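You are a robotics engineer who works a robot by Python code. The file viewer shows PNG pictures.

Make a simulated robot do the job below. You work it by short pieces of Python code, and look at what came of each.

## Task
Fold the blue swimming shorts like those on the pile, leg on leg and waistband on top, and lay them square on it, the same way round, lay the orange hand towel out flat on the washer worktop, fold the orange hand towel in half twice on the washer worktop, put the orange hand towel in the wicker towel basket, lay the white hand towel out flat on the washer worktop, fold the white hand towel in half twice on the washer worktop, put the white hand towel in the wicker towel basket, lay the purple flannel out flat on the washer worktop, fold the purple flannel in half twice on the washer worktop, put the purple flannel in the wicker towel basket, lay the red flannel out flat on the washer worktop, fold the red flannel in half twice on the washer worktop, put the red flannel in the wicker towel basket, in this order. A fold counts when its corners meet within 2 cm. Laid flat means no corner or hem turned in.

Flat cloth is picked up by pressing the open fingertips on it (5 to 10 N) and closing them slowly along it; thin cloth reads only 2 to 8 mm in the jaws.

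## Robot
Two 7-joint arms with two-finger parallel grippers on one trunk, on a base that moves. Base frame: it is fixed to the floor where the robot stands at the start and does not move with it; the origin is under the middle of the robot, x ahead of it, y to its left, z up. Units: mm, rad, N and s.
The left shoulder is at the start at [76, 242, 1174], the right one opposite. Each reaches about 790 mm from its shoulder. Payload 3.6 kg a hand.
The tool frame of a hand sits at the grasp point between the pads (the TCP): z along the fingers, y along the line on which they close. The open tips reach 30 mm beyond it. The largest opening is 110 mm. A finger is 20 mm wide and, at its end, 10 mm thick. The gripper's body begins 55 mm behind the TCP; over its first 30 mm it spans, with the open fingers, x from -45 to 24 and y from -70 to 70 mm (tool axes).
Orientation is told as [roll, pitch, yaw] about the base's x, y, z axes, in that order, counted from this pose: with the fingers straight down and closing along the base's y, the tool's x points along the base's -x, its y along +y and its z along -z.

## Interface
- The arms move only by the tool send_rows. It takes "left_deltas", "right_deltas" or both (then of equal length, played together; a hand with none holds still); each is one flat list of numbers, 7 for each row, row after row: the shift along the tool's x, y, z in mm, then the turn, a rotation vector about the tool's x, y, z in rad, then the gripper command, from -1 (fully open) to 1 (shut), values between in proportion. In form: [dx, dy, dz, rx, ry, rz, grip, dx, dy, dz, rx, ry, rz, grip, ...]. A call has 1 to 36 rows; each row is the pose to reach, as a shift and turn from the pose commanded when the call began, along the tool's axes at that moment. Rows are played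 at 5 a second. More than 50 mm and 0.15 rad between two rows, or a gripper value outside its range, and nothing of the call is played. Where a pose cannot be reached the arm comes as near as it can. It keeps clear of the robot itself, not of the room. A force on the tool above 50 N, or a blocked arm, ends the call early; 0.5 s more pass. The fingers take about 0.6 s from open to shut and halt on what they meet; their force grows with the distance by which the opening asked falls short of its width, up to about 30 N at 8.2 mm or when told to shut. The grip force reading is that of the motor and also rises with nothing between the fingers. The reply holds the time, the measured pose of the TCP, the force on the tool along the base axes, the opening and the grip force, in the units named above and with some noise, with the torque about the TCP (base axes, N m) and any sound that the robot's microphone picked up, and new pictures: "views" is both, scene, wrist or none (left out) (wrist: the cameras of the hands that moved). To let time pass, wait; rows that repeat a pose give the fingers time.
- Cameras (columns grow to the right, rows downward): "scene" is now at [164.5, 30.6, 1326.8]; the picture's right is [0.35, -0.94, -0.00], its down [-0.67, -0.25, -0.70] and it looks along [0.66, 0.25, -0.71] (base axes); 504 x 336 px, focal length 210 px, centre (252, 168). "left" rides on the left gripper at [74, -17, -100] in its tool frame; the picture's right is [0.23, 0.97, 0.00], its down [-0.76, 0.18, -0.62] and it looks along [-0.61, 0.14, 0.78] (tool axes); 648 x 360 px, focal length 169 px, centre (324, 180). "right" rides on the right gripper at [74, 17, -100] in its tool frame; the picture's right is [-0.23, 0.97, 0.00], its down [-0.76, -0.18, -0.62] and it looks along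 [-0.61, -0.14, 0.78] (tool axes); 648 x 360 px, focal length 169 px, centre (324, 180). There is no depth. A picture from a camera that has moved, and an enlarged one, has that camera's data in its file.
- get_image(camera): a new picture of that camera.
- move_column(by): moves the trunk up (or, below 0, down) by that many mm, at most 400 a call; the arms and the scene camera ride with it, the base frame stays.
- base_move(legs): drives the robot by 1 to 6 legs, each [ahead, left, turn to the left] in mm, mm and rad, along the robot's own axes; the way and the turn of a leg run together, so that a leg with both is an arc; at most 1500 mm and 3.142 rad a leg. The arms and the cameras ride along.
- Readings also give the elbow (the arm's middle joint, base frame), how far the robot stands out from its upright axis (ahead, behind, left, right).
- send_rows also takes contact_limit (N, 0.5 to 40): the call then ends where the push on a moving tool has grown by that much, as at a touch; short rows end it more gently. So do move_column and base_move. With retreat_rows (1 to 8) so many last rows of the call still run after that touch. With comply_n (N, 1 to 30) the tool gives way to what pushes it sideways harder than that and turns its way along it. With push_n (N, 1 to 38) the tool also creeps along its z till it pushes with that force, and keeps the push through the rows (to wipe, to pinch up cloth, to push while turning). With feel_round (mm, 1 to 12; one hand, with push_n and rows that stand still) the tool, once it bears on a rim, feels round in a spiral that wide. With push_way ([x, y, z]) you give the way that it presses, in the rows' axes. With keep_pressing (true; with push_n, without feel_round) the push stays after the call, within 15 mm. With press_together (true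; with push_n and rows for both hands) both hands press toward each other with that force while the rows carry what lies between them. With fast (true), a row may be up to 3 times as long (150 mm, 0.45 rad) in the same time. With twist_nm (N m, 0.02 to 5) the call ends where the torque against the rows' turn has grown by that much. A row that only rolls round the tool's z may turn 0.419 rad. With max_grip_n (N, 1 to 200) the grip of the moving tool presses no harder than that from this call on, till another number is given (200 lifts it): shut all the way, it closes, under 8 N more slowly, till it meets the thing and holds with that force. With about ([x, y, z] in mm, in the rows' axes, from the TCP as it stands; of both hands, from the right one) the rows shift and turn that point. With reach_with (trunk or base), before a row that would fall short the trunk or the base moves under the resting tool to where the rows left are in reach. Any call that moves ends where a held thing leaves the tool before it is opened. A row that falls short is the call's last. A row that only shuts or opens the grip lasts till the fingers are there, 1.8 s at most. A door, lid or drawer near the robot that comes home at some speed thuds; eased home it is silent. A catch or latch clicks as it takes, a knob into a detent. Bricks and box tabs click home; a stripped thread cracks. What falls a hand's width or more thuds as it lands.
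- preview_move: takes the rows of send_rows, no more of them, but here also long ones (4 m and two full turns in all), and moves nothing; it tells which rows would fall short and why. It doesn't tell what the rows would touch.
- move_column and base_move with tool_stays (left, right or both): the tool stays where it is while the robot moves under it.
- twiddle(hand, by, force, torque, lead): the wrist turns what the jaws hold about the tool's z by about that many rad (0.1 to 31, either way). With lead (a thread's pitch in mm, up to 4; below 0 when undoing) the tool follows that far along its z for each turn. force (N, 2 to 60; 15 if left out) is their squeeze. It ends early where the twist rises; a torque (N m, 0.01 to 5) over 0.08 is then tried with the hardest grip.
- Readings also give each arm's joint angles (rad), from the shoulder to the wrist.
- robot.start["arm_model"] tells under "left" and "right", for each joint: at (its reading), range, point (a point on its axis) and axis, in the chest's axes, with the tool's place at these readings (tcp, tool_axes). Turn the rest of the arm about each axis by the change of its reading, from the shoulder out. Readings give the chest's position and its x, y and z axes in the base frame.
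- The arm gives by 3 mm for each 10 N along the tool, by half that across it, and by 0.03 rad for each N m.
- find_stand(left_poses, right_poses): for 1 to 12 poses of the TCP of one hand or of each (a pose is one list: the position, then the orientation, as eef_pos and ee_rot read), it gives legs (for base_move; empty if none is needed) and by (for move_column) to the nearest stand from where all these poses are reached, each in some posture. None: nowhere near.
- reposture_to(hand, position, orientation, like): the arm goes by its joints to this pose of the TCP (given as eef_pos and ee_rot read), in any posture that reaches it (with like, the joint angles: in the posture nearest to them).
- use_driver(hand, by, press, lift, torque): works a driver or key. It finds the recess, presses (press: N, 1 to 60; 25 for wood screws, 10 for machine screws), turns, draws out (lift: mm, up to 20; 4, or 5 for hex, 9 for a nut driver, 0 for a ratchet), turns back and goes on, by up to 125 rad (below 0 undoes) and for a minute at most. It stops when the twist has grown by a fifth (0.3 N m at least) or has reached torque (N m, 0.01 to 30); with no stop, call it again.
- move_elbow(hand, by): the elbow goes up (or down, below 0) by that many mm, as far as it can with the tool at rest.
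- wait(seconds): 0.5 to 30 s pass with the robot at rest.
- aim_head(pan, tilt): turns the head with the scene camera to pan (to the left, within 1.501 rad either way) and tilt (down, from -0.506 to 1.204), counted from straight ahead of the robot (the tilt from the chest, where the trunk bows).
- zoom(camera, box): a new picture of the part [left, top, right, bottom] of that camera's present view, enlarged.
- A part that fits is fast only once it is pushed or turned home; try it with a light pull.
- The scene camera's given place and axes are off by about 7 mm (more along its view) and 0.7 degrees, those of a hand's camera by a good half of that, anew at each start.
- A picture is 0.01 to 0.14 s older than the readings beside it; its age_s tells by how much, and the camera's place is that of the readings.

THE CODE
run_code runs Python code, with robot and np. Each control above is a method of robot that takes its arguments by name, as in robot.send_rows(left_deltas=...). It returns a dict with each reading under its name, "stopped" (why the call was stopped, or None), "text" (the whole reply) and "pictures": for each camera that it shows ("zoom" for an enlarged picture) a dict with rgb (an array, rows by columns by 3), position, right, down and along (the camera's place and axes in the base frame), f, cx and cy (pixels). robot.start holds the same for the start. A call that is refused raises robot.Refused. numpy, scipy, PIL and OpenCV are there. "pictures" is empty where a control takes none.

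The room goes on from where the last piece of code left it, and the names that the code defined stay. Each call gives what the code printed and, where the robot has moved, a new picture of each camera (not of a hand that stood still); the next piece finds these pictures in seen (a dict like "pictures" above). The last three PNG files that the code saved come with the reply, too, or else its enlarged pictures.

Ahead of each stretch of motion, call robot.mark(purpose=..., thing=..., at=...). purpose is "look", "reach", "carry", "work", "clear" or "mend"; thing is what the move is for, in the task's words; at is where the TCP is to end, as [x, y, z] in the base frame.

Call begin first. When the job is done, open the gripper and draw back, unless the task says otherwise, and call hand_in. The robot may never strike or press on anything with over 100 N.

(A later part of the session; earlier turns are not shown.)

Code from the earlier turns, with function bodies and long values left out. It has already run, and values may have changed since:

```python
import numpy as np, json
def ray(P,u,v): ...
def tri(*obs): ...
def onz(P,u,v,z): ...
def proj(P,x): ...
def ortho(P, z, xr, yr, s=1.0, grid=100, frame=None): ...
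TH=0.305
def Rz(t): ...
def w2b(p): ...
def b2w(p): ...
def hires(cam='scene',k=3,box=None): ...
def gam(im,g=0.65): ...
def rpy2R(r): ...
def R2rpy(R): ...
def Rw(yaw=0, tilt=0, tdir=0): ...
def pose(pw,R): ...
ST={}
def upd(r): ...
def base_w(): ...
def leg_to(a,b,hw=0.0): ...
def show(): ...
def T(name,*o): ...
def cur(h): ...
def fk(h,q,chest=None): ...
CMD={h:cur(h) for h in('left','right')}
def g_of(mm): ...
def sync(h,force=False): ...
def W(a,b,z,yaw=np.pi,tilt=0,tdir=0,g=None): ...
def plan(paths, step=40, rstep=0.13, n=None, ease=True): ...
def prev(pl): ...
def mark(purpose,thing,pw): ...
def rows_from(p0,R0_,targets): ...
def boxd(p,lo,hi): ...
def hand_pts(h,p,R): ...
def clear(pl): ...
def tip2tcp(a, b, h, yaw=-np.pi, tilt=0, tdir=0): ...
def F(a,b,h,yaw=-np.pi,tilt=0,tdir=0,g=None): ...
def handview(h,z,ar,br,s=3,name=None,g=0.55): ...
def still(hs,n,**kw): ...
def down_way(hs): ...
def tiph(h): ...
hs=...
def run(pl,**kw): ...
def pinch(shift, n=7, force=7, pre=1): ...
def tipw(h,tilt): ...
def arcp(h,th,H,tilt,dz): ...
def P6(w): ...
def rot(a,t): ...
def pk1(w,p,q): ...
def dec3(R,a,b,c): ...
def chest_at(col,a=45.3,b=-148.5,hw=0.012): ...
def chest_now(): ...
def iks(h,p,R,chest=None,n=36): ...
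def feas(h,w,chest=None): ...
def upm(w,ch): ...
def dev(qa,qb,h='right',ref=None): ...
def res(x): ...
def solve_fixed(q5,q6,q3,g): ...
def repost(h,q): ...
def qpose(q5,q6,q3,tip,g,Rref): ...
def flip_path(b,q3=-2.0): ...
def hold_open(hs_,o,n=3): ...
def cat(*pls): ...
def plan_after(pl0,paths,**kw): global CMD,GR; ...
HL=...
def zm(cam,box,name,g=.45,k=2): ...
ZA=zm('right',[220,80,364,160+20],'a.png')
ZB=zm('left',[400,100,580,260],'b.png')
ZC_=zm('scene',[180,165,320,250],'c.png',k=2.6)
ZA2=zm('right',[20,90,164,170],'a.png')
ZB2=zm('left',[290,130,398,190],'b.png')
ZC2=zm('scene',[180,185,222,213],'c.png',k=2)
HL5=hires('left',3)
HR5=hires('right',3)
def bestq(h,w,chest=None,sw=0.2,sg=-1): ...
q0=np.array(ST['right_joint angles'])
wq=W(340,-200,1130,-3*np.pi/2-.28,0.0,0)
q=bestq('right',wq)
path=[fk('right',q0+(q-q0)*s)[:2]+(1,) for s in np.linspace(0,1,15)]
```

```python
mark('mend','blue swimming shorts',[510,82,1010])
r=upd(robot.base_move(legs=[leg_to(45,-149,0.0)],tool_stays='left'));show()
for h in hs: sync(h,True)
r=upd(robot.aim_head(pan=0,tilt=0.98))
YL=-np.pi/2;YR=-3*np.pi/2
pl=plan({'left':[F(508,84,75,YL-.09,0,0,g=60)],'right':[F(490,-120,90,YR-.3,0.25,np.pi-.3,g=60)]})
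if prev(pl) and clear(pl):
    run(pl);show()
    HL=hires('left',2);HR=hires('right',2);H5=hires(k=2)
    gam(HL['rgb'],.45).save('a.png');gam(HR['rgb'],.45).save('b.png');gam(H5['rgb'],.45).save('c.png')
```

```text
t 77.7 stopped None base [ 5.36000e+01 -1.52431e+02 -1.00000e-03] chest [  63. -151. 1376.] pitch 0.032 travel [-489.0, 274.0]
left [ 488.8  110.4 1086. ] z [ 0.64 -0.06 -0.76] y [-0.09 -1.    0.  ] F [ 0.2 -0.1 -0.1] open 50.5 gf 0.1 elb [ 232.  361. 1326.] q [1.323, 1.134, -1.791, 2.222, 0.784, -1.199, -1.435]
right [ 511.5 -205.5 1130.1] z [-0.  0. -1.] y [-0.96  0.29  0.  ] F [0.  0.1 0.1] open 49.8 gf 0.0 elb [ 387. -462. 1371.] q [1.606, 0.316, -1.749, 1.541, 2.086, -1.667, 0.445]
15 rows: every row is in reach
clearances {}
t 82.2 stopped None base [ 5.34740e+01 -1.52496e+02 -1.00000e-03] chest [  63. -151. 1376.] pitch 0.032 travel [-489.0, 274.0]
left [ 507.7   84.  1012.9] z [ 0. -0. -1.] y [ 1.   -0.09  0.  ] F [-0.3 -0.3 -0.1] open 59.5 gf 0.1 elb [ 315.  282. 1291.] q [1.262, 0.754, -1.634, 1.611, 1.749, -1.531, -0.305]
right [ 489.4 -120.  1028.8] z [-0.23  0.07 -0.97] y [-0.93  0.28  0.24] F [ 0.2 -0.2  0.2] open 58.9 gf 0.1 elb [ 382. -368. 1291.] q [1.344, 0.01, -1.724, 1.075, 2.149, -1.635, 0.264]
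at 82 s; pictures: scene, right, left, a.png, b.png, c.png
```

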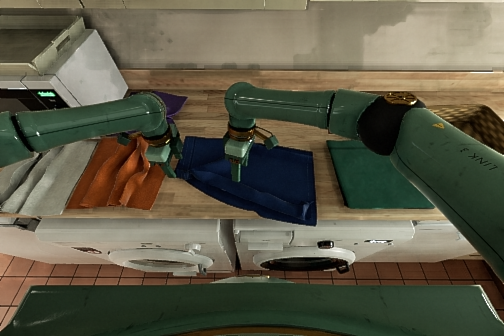

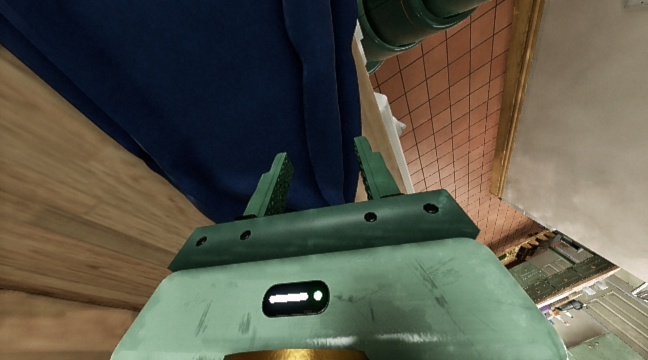

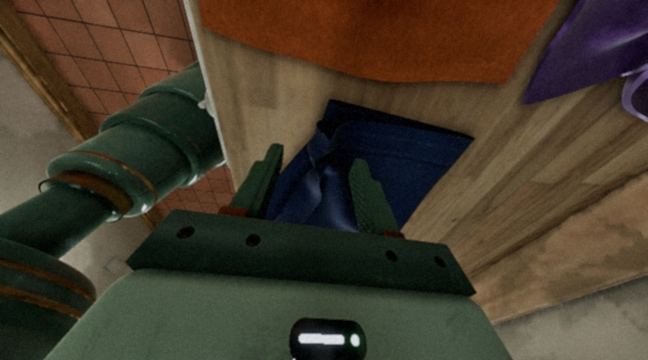

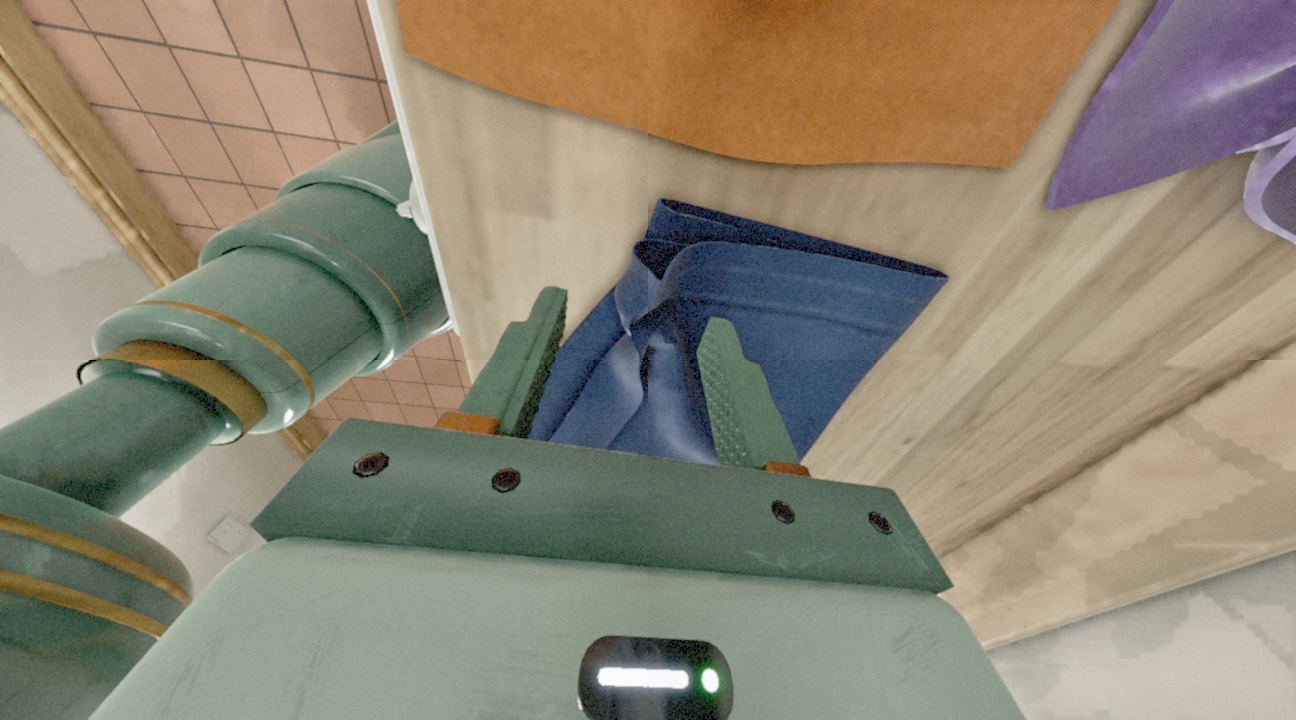

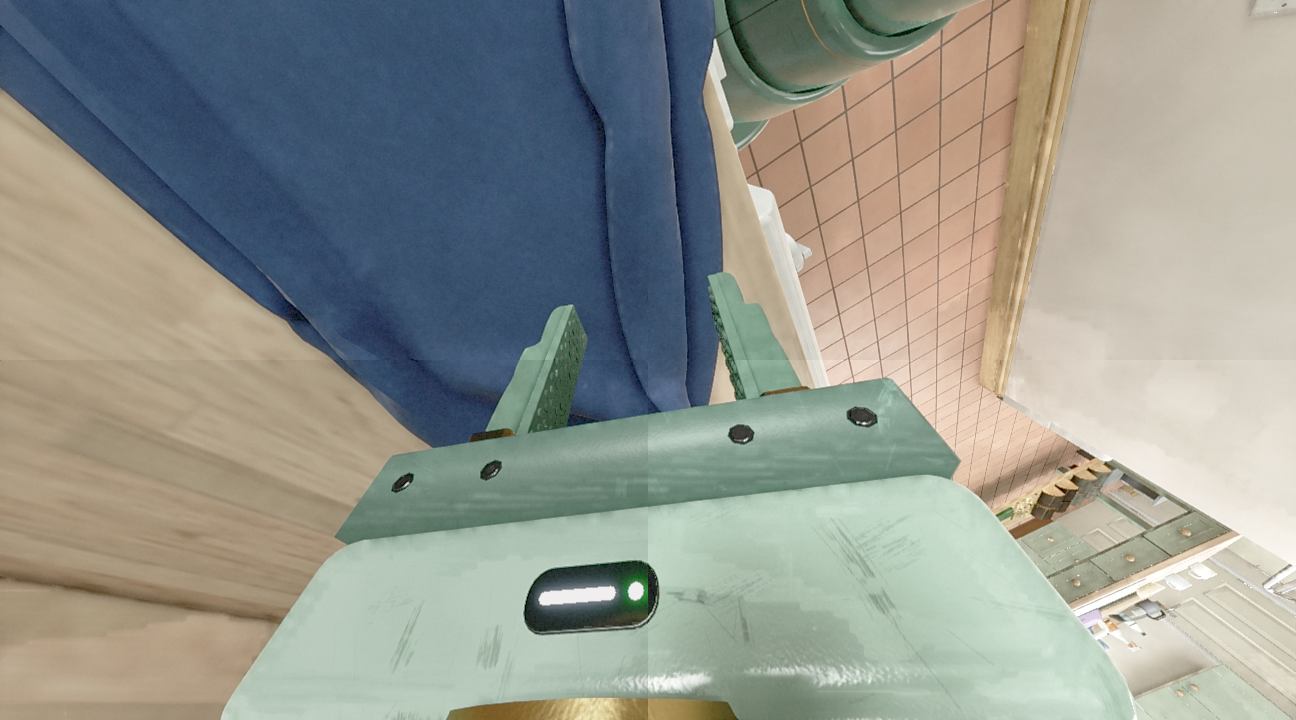

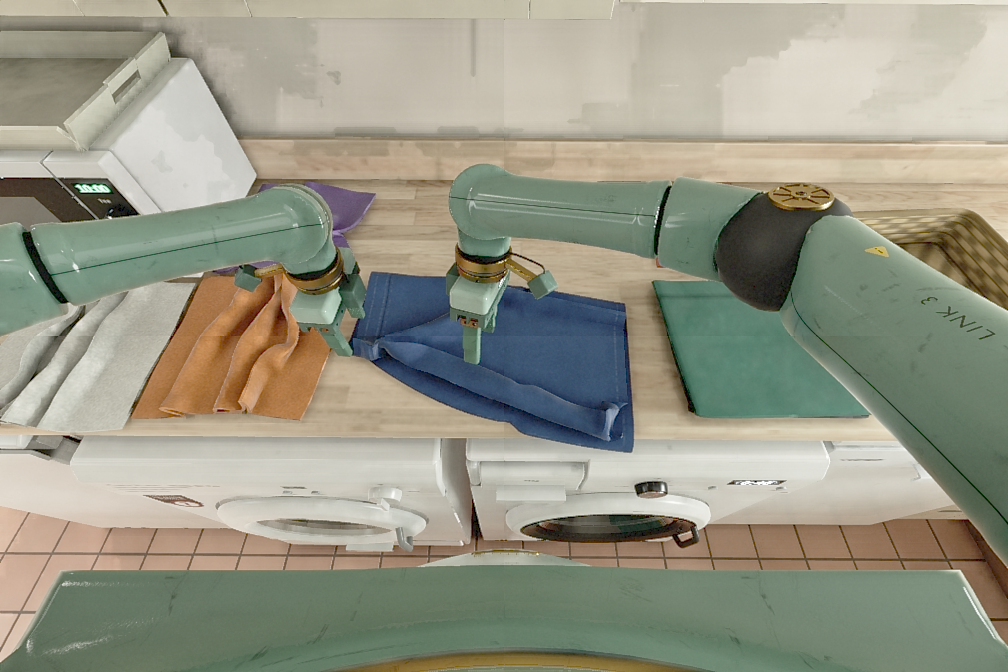

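```python
ZB3=zm('left',[280,90,388,180],'a.png')
print(ZB3['rgb'].shape)
T('wb top corner',(HL,660,280),(ZB2,380,400))
T('wb low corner',(HL,661,199),(ZB2,155,440))
T('wb fold',(HL,947,277),(HL5,645*1.5,132*1.5))
T('U',(HL,636,243),(ZB2,305,522))
```

```text
(360, 648, 3)
wb top corner [509. 100. 985.] [1.5 1.5]
wb low corner [506. 123. 956.] [2.3 2.3]
wb fold [664. 105. 948.] [1.6 1.6]
U [497. 104. 959.] [2.4 2.4]
at 82 s; pictures: a.png
```

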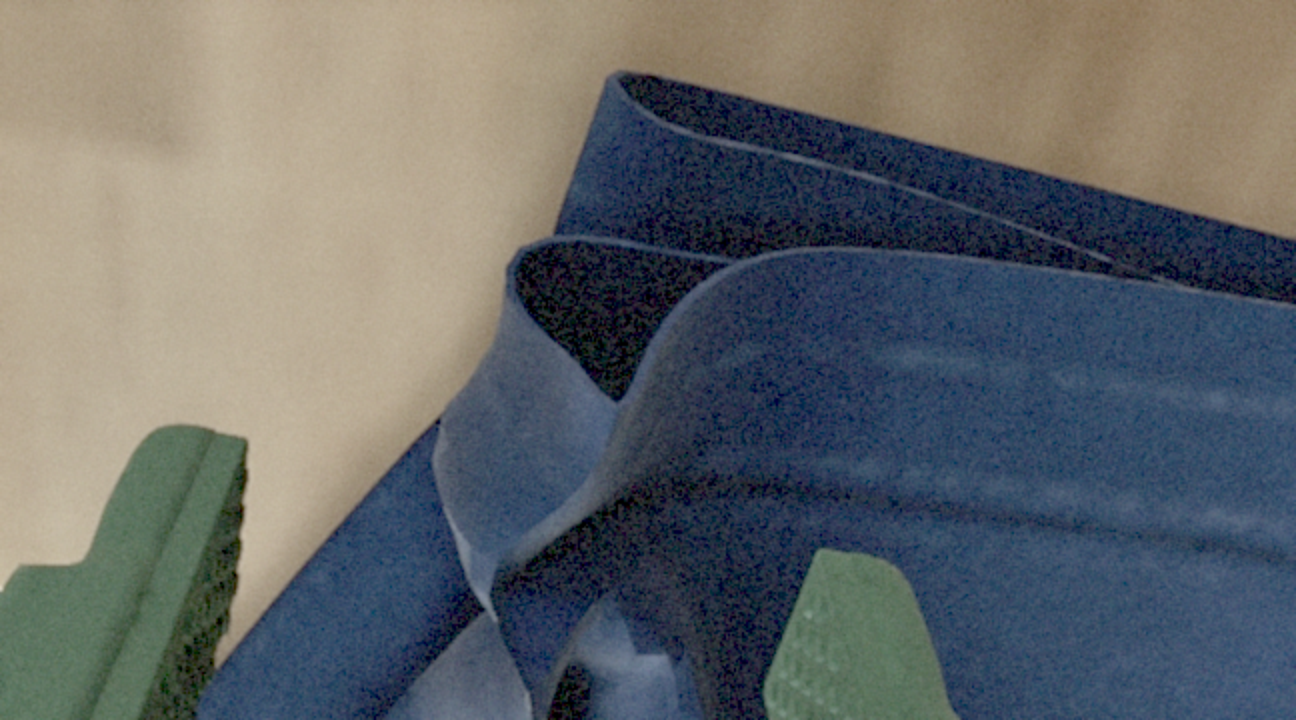

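```python
for n,(u,v),z in(('top corner',(618,402),957),('loop',(495,575),955),('U',(512,270),932),('low corner',(620,72),918)): print(n,b2w(onz(ZB3,u,v,z)).round())
H5=hires(k=3,box=[100,100,400,240]);gam(ortho(H5,914,(320,740),(-750,250),1.4,frame=w2b,grid=50),.45).save('a.png')
ZC3=zm('scene',[165,155,207,183],'b.png')
```

```text
top corner [514.  86. 957.]
loop [501.  58. 955.]
U [499.  91. 932.]
low corner [510. 115. 918.]
at 82 s; pictures: a.png, b.png
```

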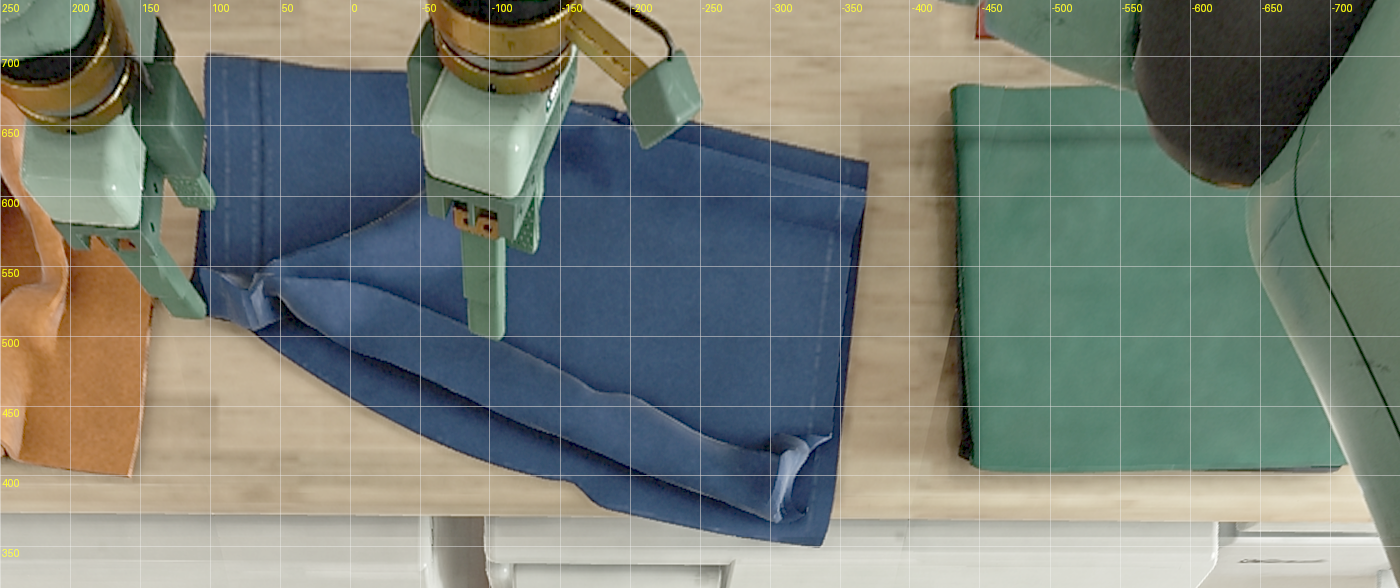

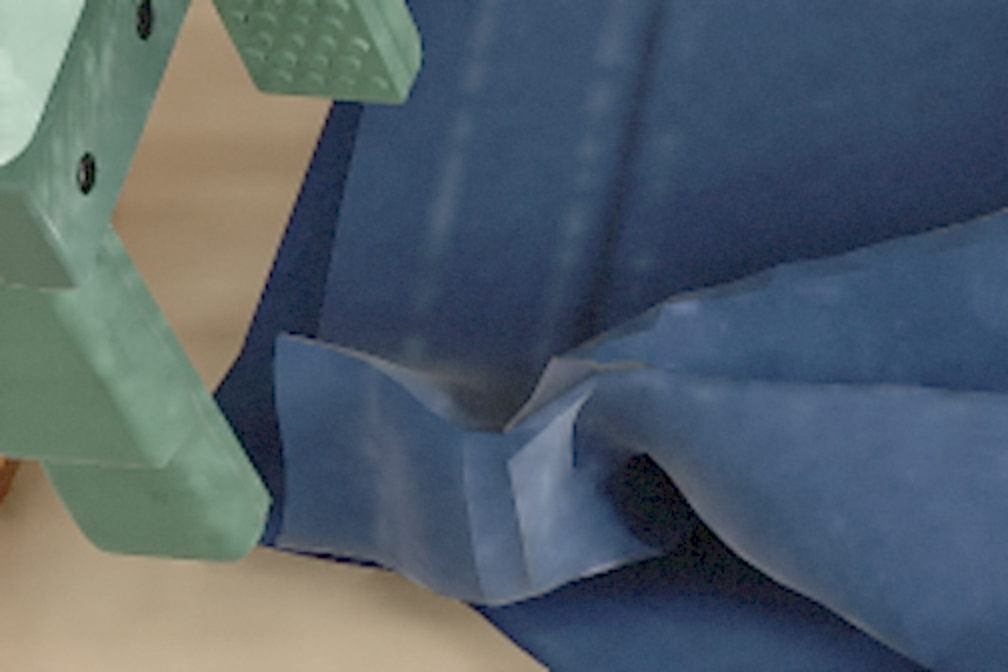

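```python
def FG(a,b,z,yaw,tilt,tdir,o,side,g=True):
    # pose that puts the pad-side tip edge of one finger (side=+1: tool +y) at (a,b,z), opening o
    R=Rz(-TH)@Rw(yaw,tilt,tdir);p=np.array([a,b,z])-R@np.array([0,side*o/2,30.])
    return W(*p,yaw,tilt,tdir,g_of(o) if g else None)
def fing(h,side):
    p,R=cur(h);return b2w(p+R@np.array([0,side*ST[h+'_opening']/2,30.])).round(1)
mark('mend','blue swimming shorts',[510,80,966])
pl=plan({'left':[F(510,80,29,YL-.09,0,0,g=60)],'right':[FG(512,-112,936,YR-.3,.25,np.pi-.3,60,-1)]},step=25)
if prev(pl) and clear(pl):
    run(pl)
    pl={'left':[(CMD['left'][0],CMD['left'][1],g_of(o)) for o in(45,30,15,0,0)]};run(pl)
    pl=plan({'right':[FG(512,-112,908,YR-.3,.25,np.pi-.3,60,-1)]},n=8,ease=False)
    r=run(pl,contact_limit=2);show();print(fing('right',-1))
    zm('left',[250,100,400,200],'a.png');zm('right',[230,100,410,200],'b.png');zm('scene',[160,140,330,240],'c.png')
```

```text
4 rows: every row is in reach
clearances {'hands': 79}
STOPPED stopped in row 7 (right hand): the force on the tool changed by as much as was asked; the commanded pose now lies on the row's line, as far along as the tool got
t 88.3 stopped stopped in row 7 (right hand): the force on the tool changed by as much as was asked; the commanded pose now lies on the row's line, as far along as the tool got base [ 5.35040e+01 -1.52401e+02 -1.00000e-03] chest [  63. -151. 1376.] pitch 0.032 travel [-489.0, 274.0]
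left [511.   80.9 967.4] z [-0. -0. -1.] y [ 1.   -0.09  0.  ] F [-0.1 -0.2 -0.1] open 3.1 gf 30.4 elb [ 319.  267. 1270.] q [1.192, 0.691, -1.663, 1.492, 1.674, -1.421, -0.38]
right [ 490.8 -105.3  956.3] z [-0.23  0.07 -0.97] y [-0.93  0.28  0.24] F [ 0.6 -0.2  1.3] open 58.9 gf 0.2 elb [ 359. -322. 1248.] q [1.185, -0.138, -1.721, 0.756, 2.033, -1.55, 0.073]
[ 511.2 -111.6  920.1]
at 88 s; pictures: scene, right, left, a.png, b.png, c.png
```

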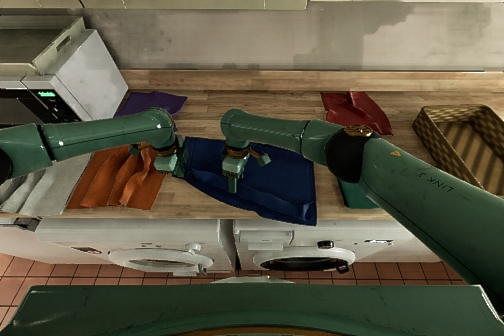

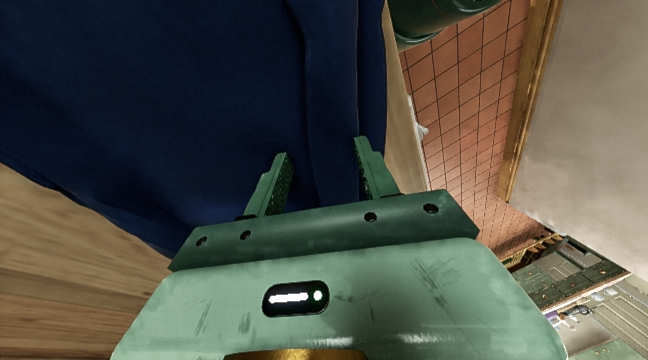

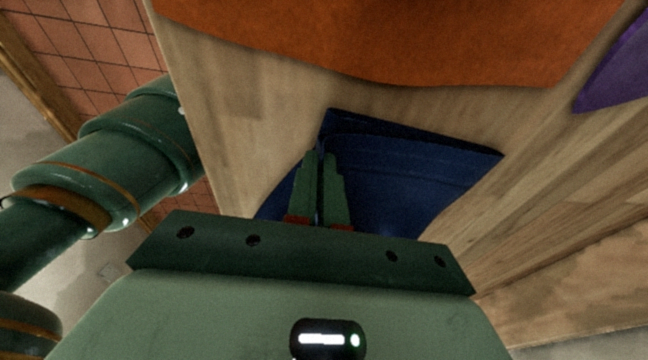

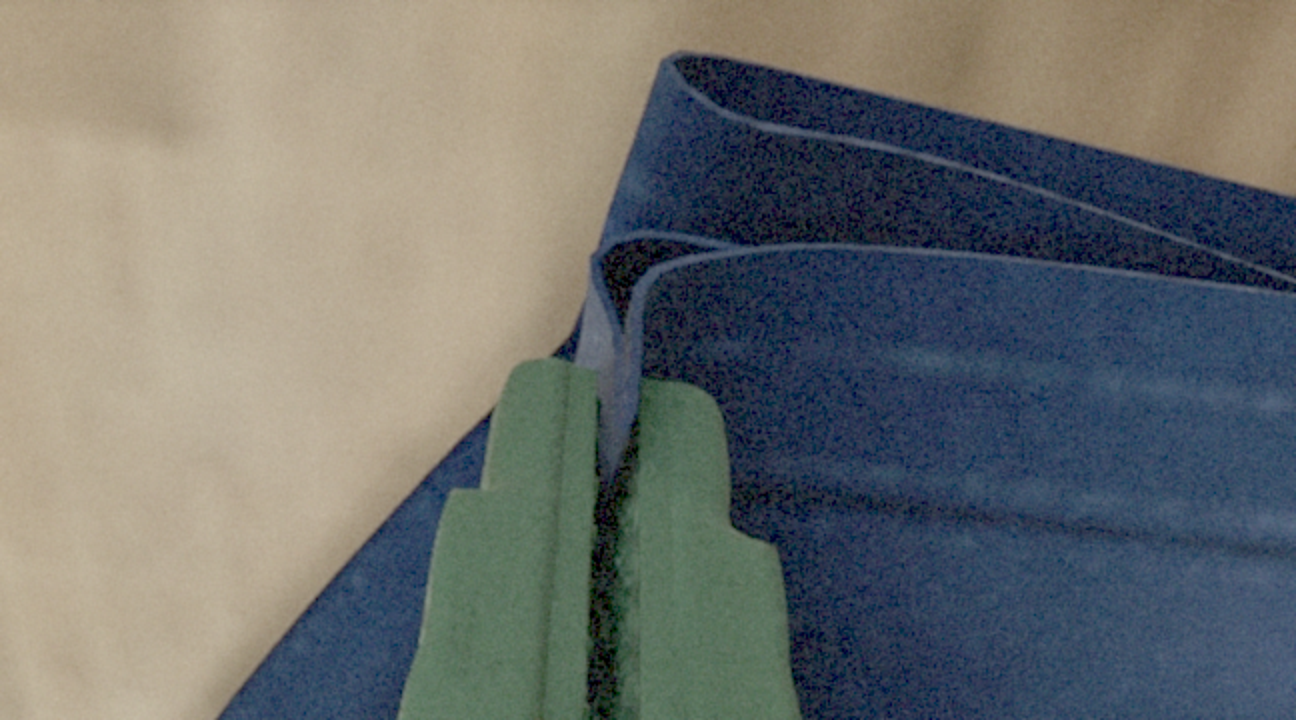

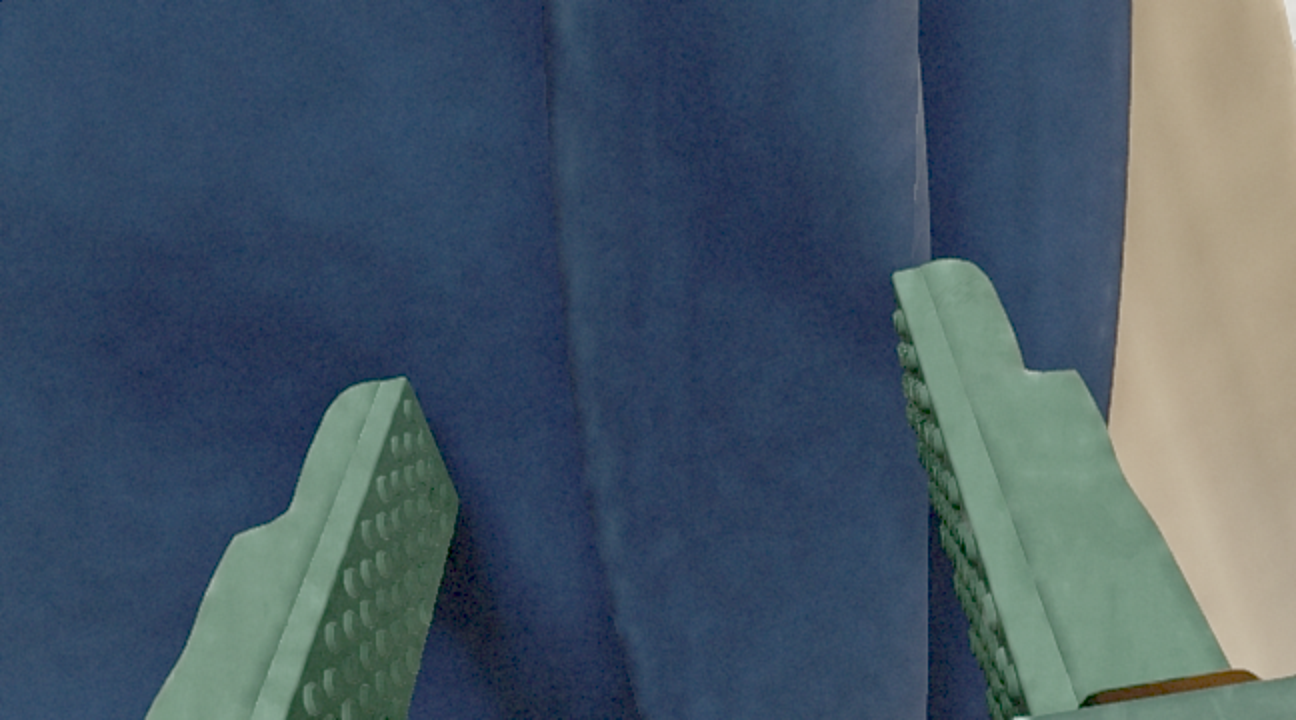

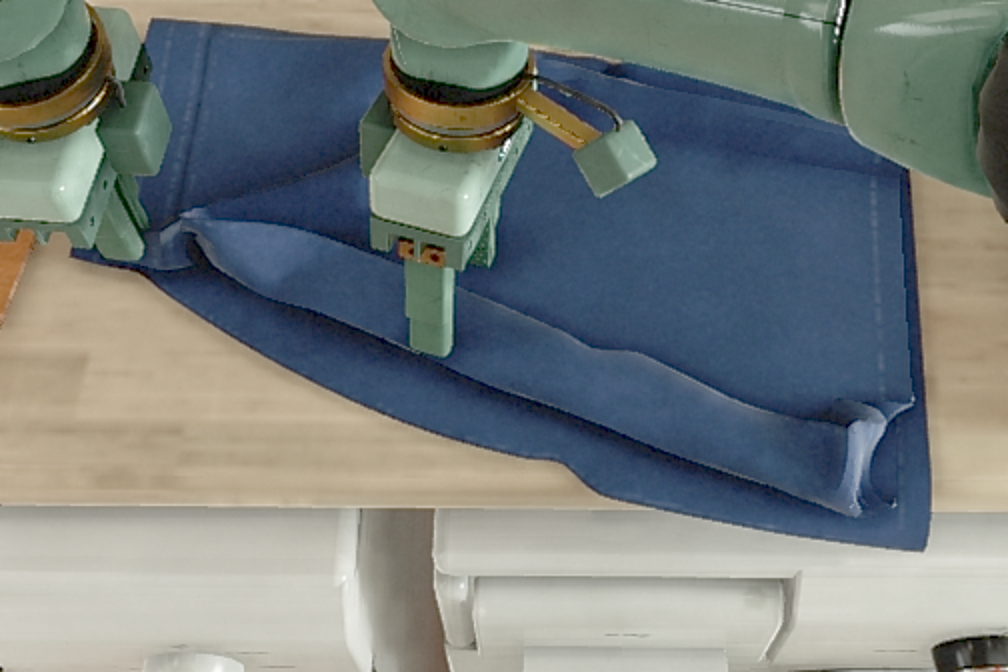

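```python
A3=(YR-.3,.25,np.pi-.3)
pl=plan({'right':[FG(505,-110,922,*A3,60,-1),FG(465,-98,922,*A3,70,-1),FG(430,-87,925,*A3,80,-1)]},step=14)
if prev(pl) and clear(pl):
    mark('mend','blue swimming shorts',b2w(pl['right'][-1][0]));run(pl);show();print(fing('right',-1))
    zm('left',[200,100,450,240],'a.png');zm('right',[170,0,470,200],'b.png');zm('scene',[160,140,330,240],'c.png')
```

```text
9 rows: every row is in reach
clearances {}
t 90.5 stopped None base [ 5.34740e+01 -1.52496e+02 -1.00000e-03] chest [  63. -151. 1376.] pitch 0.032 travel [-489.0, 274.0]
left [511.3  80.8 967.4] z [-0. -0. -1.] y [ 1.   -0.09  0.  ] F [-0.1 -0.4 -0.1] open 3.1 gf 30.1 elb [ 319.  267. 1270.] q [1.192, 0.691, -1.663, 1.494, 1.674, -1.421, -0.38]
right [400.9 -78.4 963.7] z [-0.24  0.08 -0.97] y [-0.92  0.29  0.25] F [ 0.3 -0.1  0.1] open 79.3 gf 0.5 elb [ 365. -354. 1246.] q [1.194, -0.033, -1.794, 1.236, 1.927, -1.463, 0.438]
[430.2 -87.4 924.6]
at 91 s; pictures: scene, right, a.png, b.png, c.png
```

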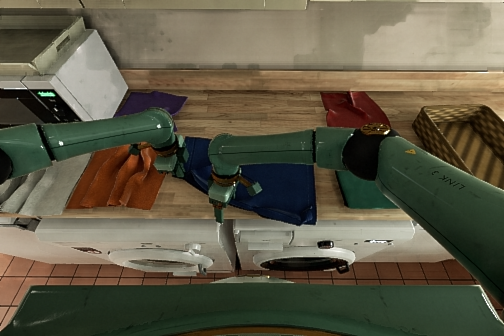

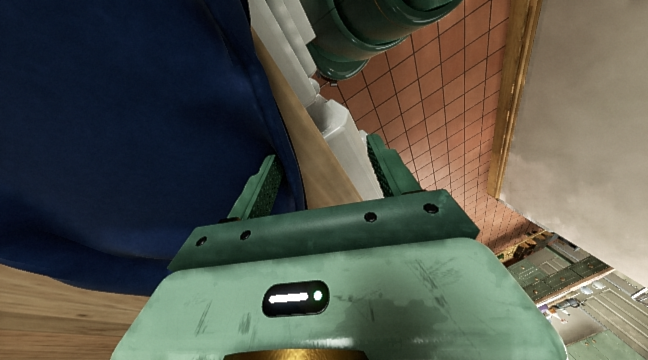

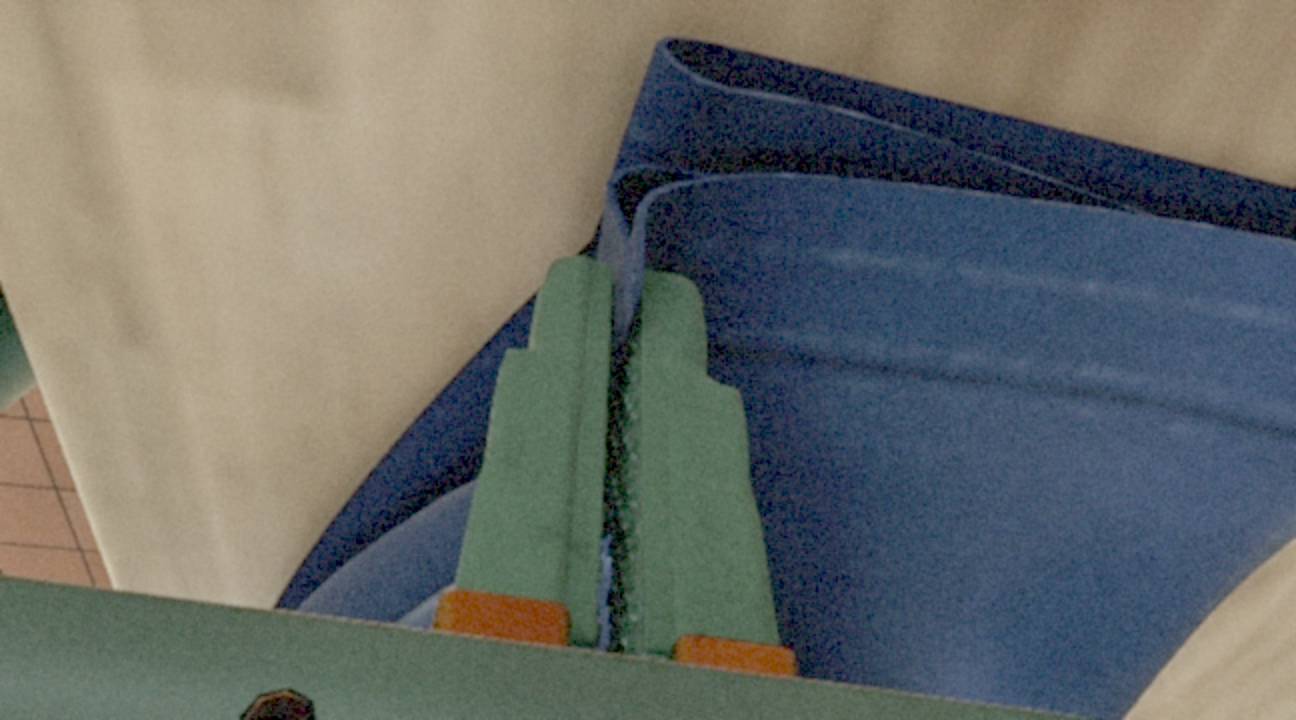

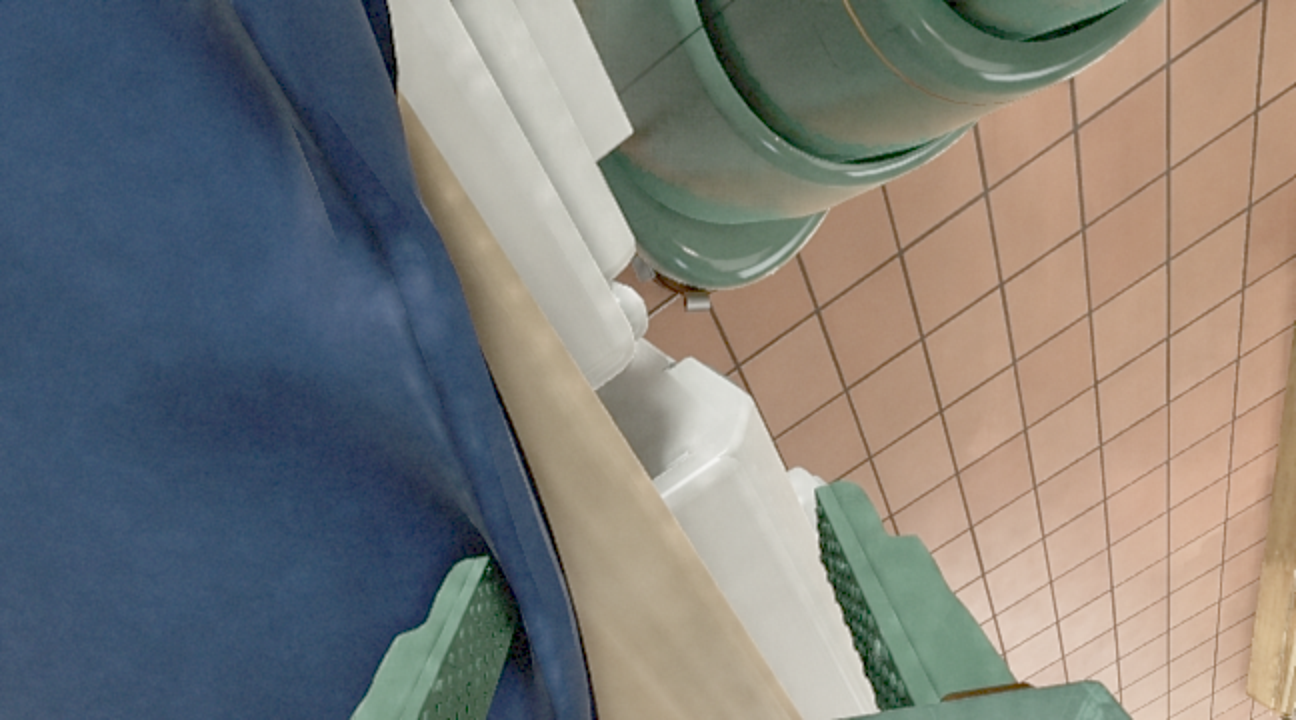

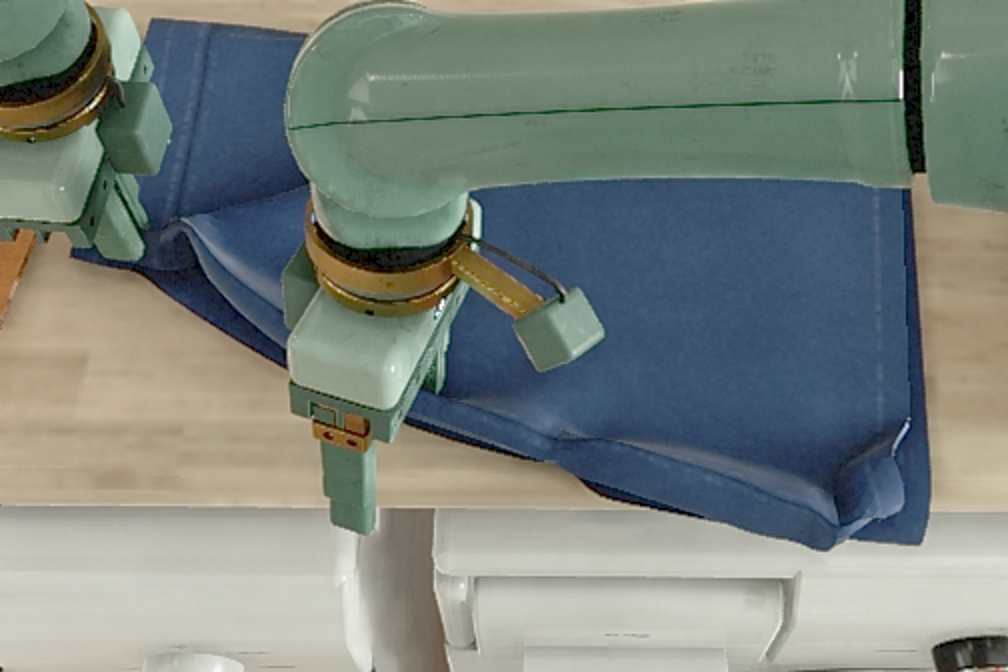

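```python
pl=plan({'right':[FG(412,-84,931,*A3,80,-1),FG(392,-82,931,*A3,80,-1),FG(378,-82,924,*A3,80,-1)]},step=12)
if prev(pl) and clear(pl):
    mark('mend','blue swimming shorts',b2w(pl['right'][-1][0]));run(pl);show();print(fing('right',-1))
    zm('left',[200,100,450,240],'a.png');zm('right',[170,0,470,200],'b.png');zm('scene',[160,140,330,240],'c.png')
```

```text
7 rows: every row is in reach
clearances {}
t 92.3 stopped None base [ 5.34740e+01 -1.52496e+02 -1.00000e-03] chest [  63. -151. 1376.] pitch 0.031 travel [-489.0, 274.0]
left [511.2  80.9 967.4] z [-0. -0. -1.] y [ 1.   -0.09  0.  ] F [-0.2 -0.3  0. ] open 3.1 gf 29.7 elb [ 319.  267. 1270.] q [1.19, 0.691, -1.663, 1.491, 1.672, -1.421, -0.382]
right [348.5 -72.6 963.3] z [-0.24  0.08 -0.97] y [-0.92  0.29  0.25] F [ 0.1 -0.1  0.2] open 79.3 gf 0.1 elb [ 365. -359. 1247.] q [1.201, -0.019, -1.862, 1.428, 1.855, -1.4, 0.609]
[377.9 -81.6 924.2]
at 92 s; pictures: scene, right, a.png, b.png, c.png
```

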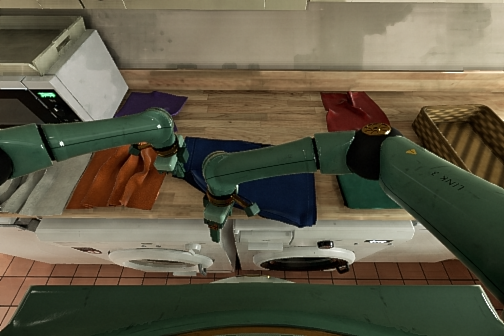

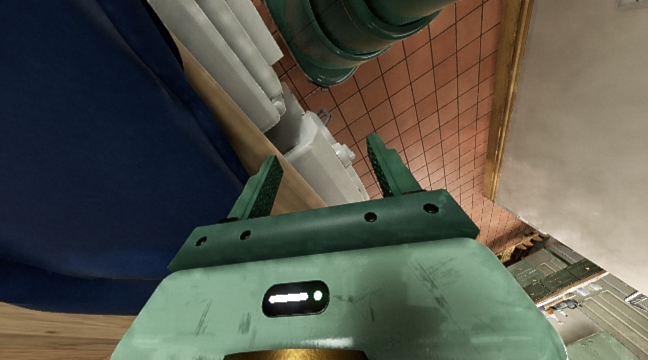

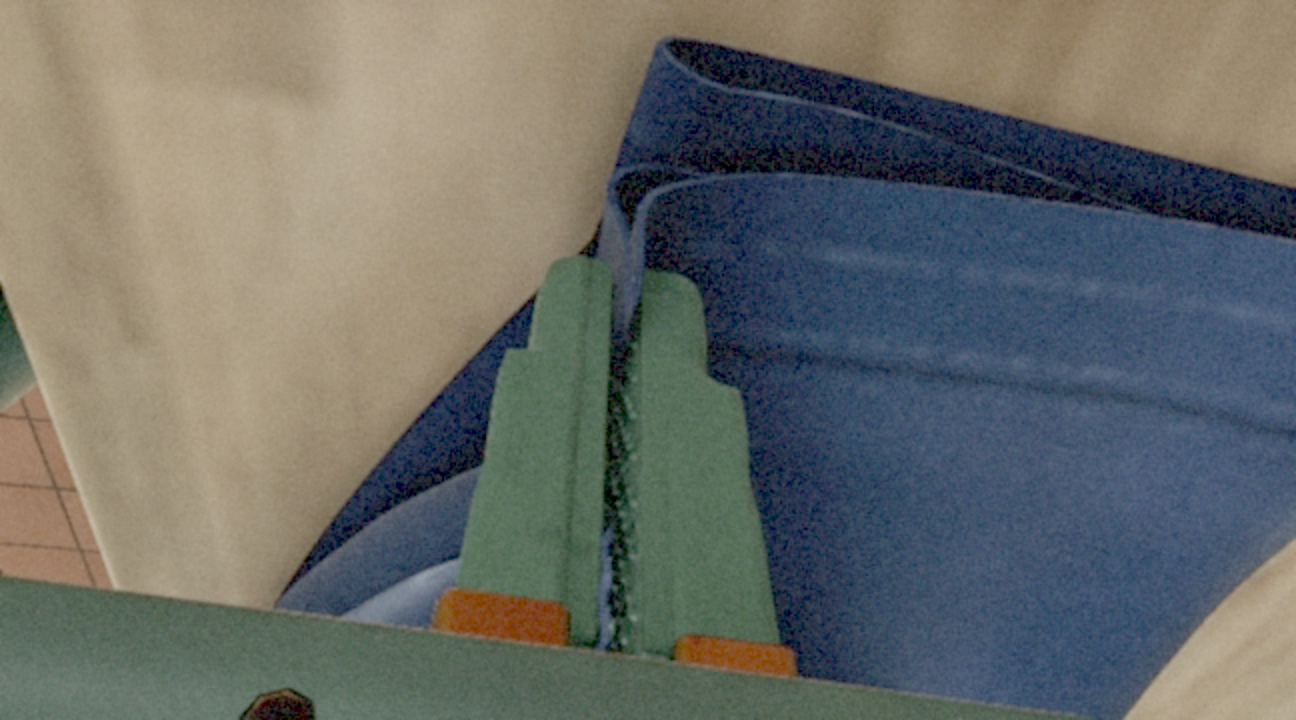

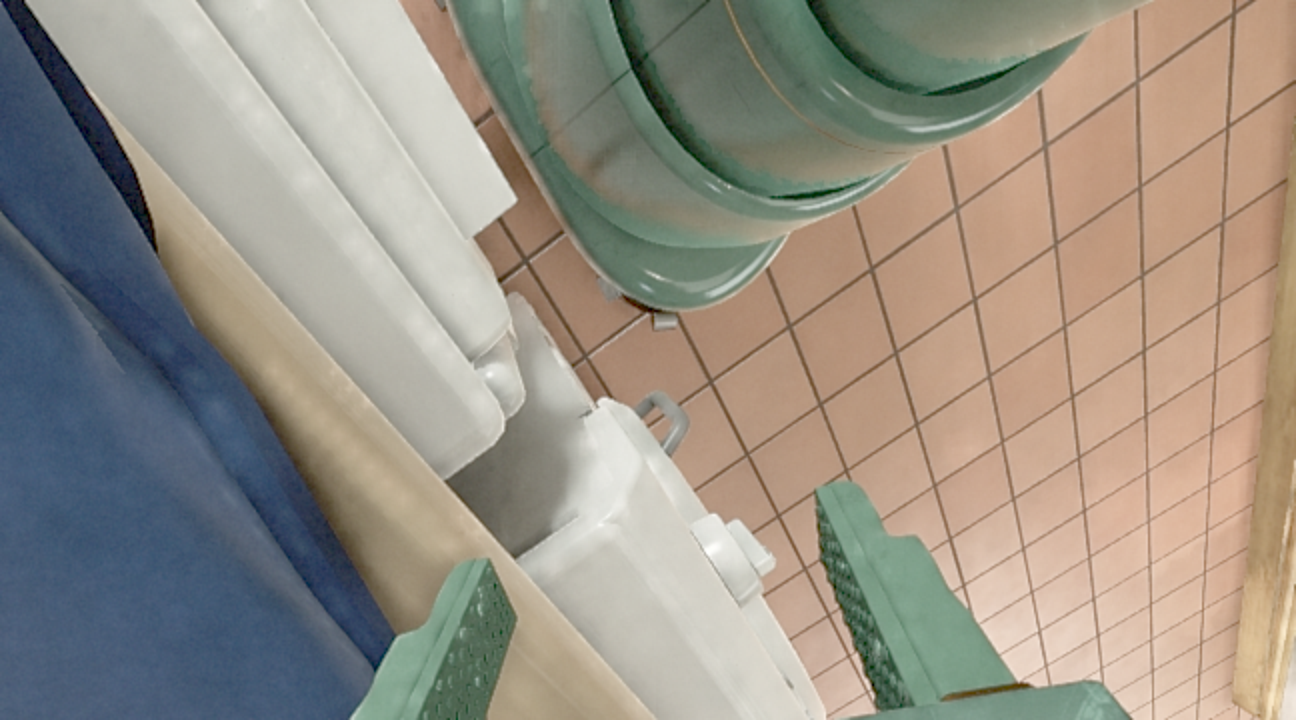

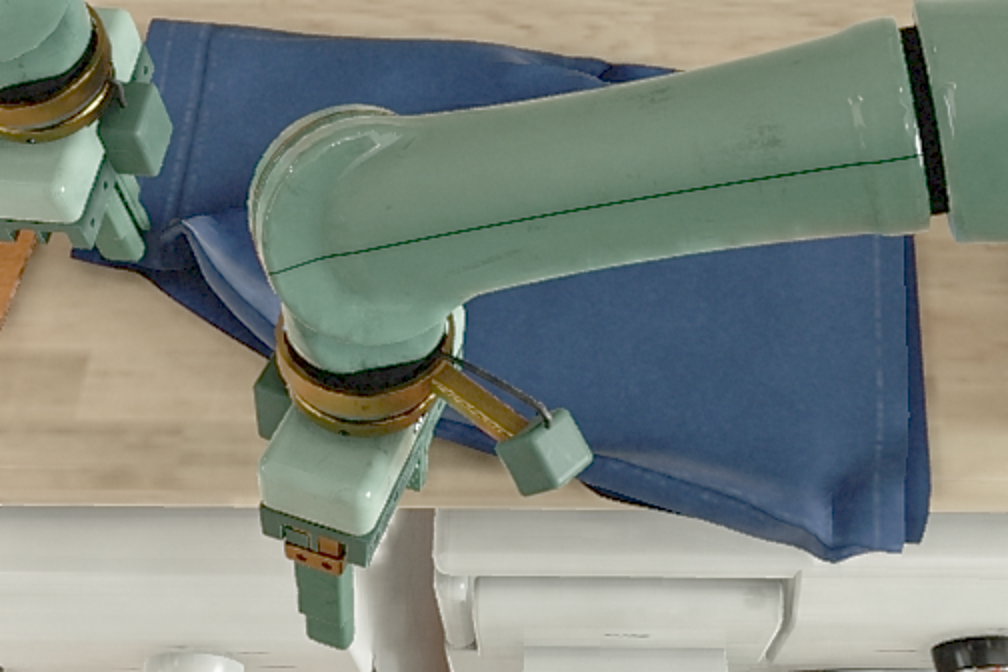

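```python
pl=plan({'right':[FG(370,-110,975,*A3,80,-1),F(370,-330,110,YR-.09,0,0,g=70)]})
if prev(pl) and clear(pl):
    mark('mend','blue swimming shorts',b2w(pl['right'][-1][0]));run(pl);show()
    H6=hires(k=4,box=[140,120,340,240]);HR=hires('right',3)
    gam(ortho(H6,916,(300,740),(-420,180),2.2,frame=w2b,grid=50),.45).save('a.png');gam(HR['rgb'][:700,300:1500],.45).save('b.png')
```

```text
9 rows: every row is in reach
clearances {}
t 94.7 stopped None base [ 5.35040e+01 -1.52401e+02 -1.00000e-03] chest [  63. -151. 1376.] pitch 0.032 travel [-489.0, 274.0]
left [511.2  80.9 967.3] z [-0. -0. -1.] y [ 1.   -0.09  0.  ] F [-0.2 -0.3  0. ] open 3.1 gf 30.1 elb [ 319.  267. 1270.] q [1.19, 0.691, -1.663, 1.491, 1.672, -1.421, -0.382]
right [ 370.3 -330.8 1046.9] z [-0.    0.01 -1.  ] y [-1.    0.09  0.  ] F [-0.1 -0.2  0. ] open 70.3 gf 0.0 elb [ 314. -599. 1337.] q [1.48, 0.803, -1.948, 2.194, 1.648, -1.475, 0.412]
at 95 s; pictures: scene, right, a.png, b.png
```

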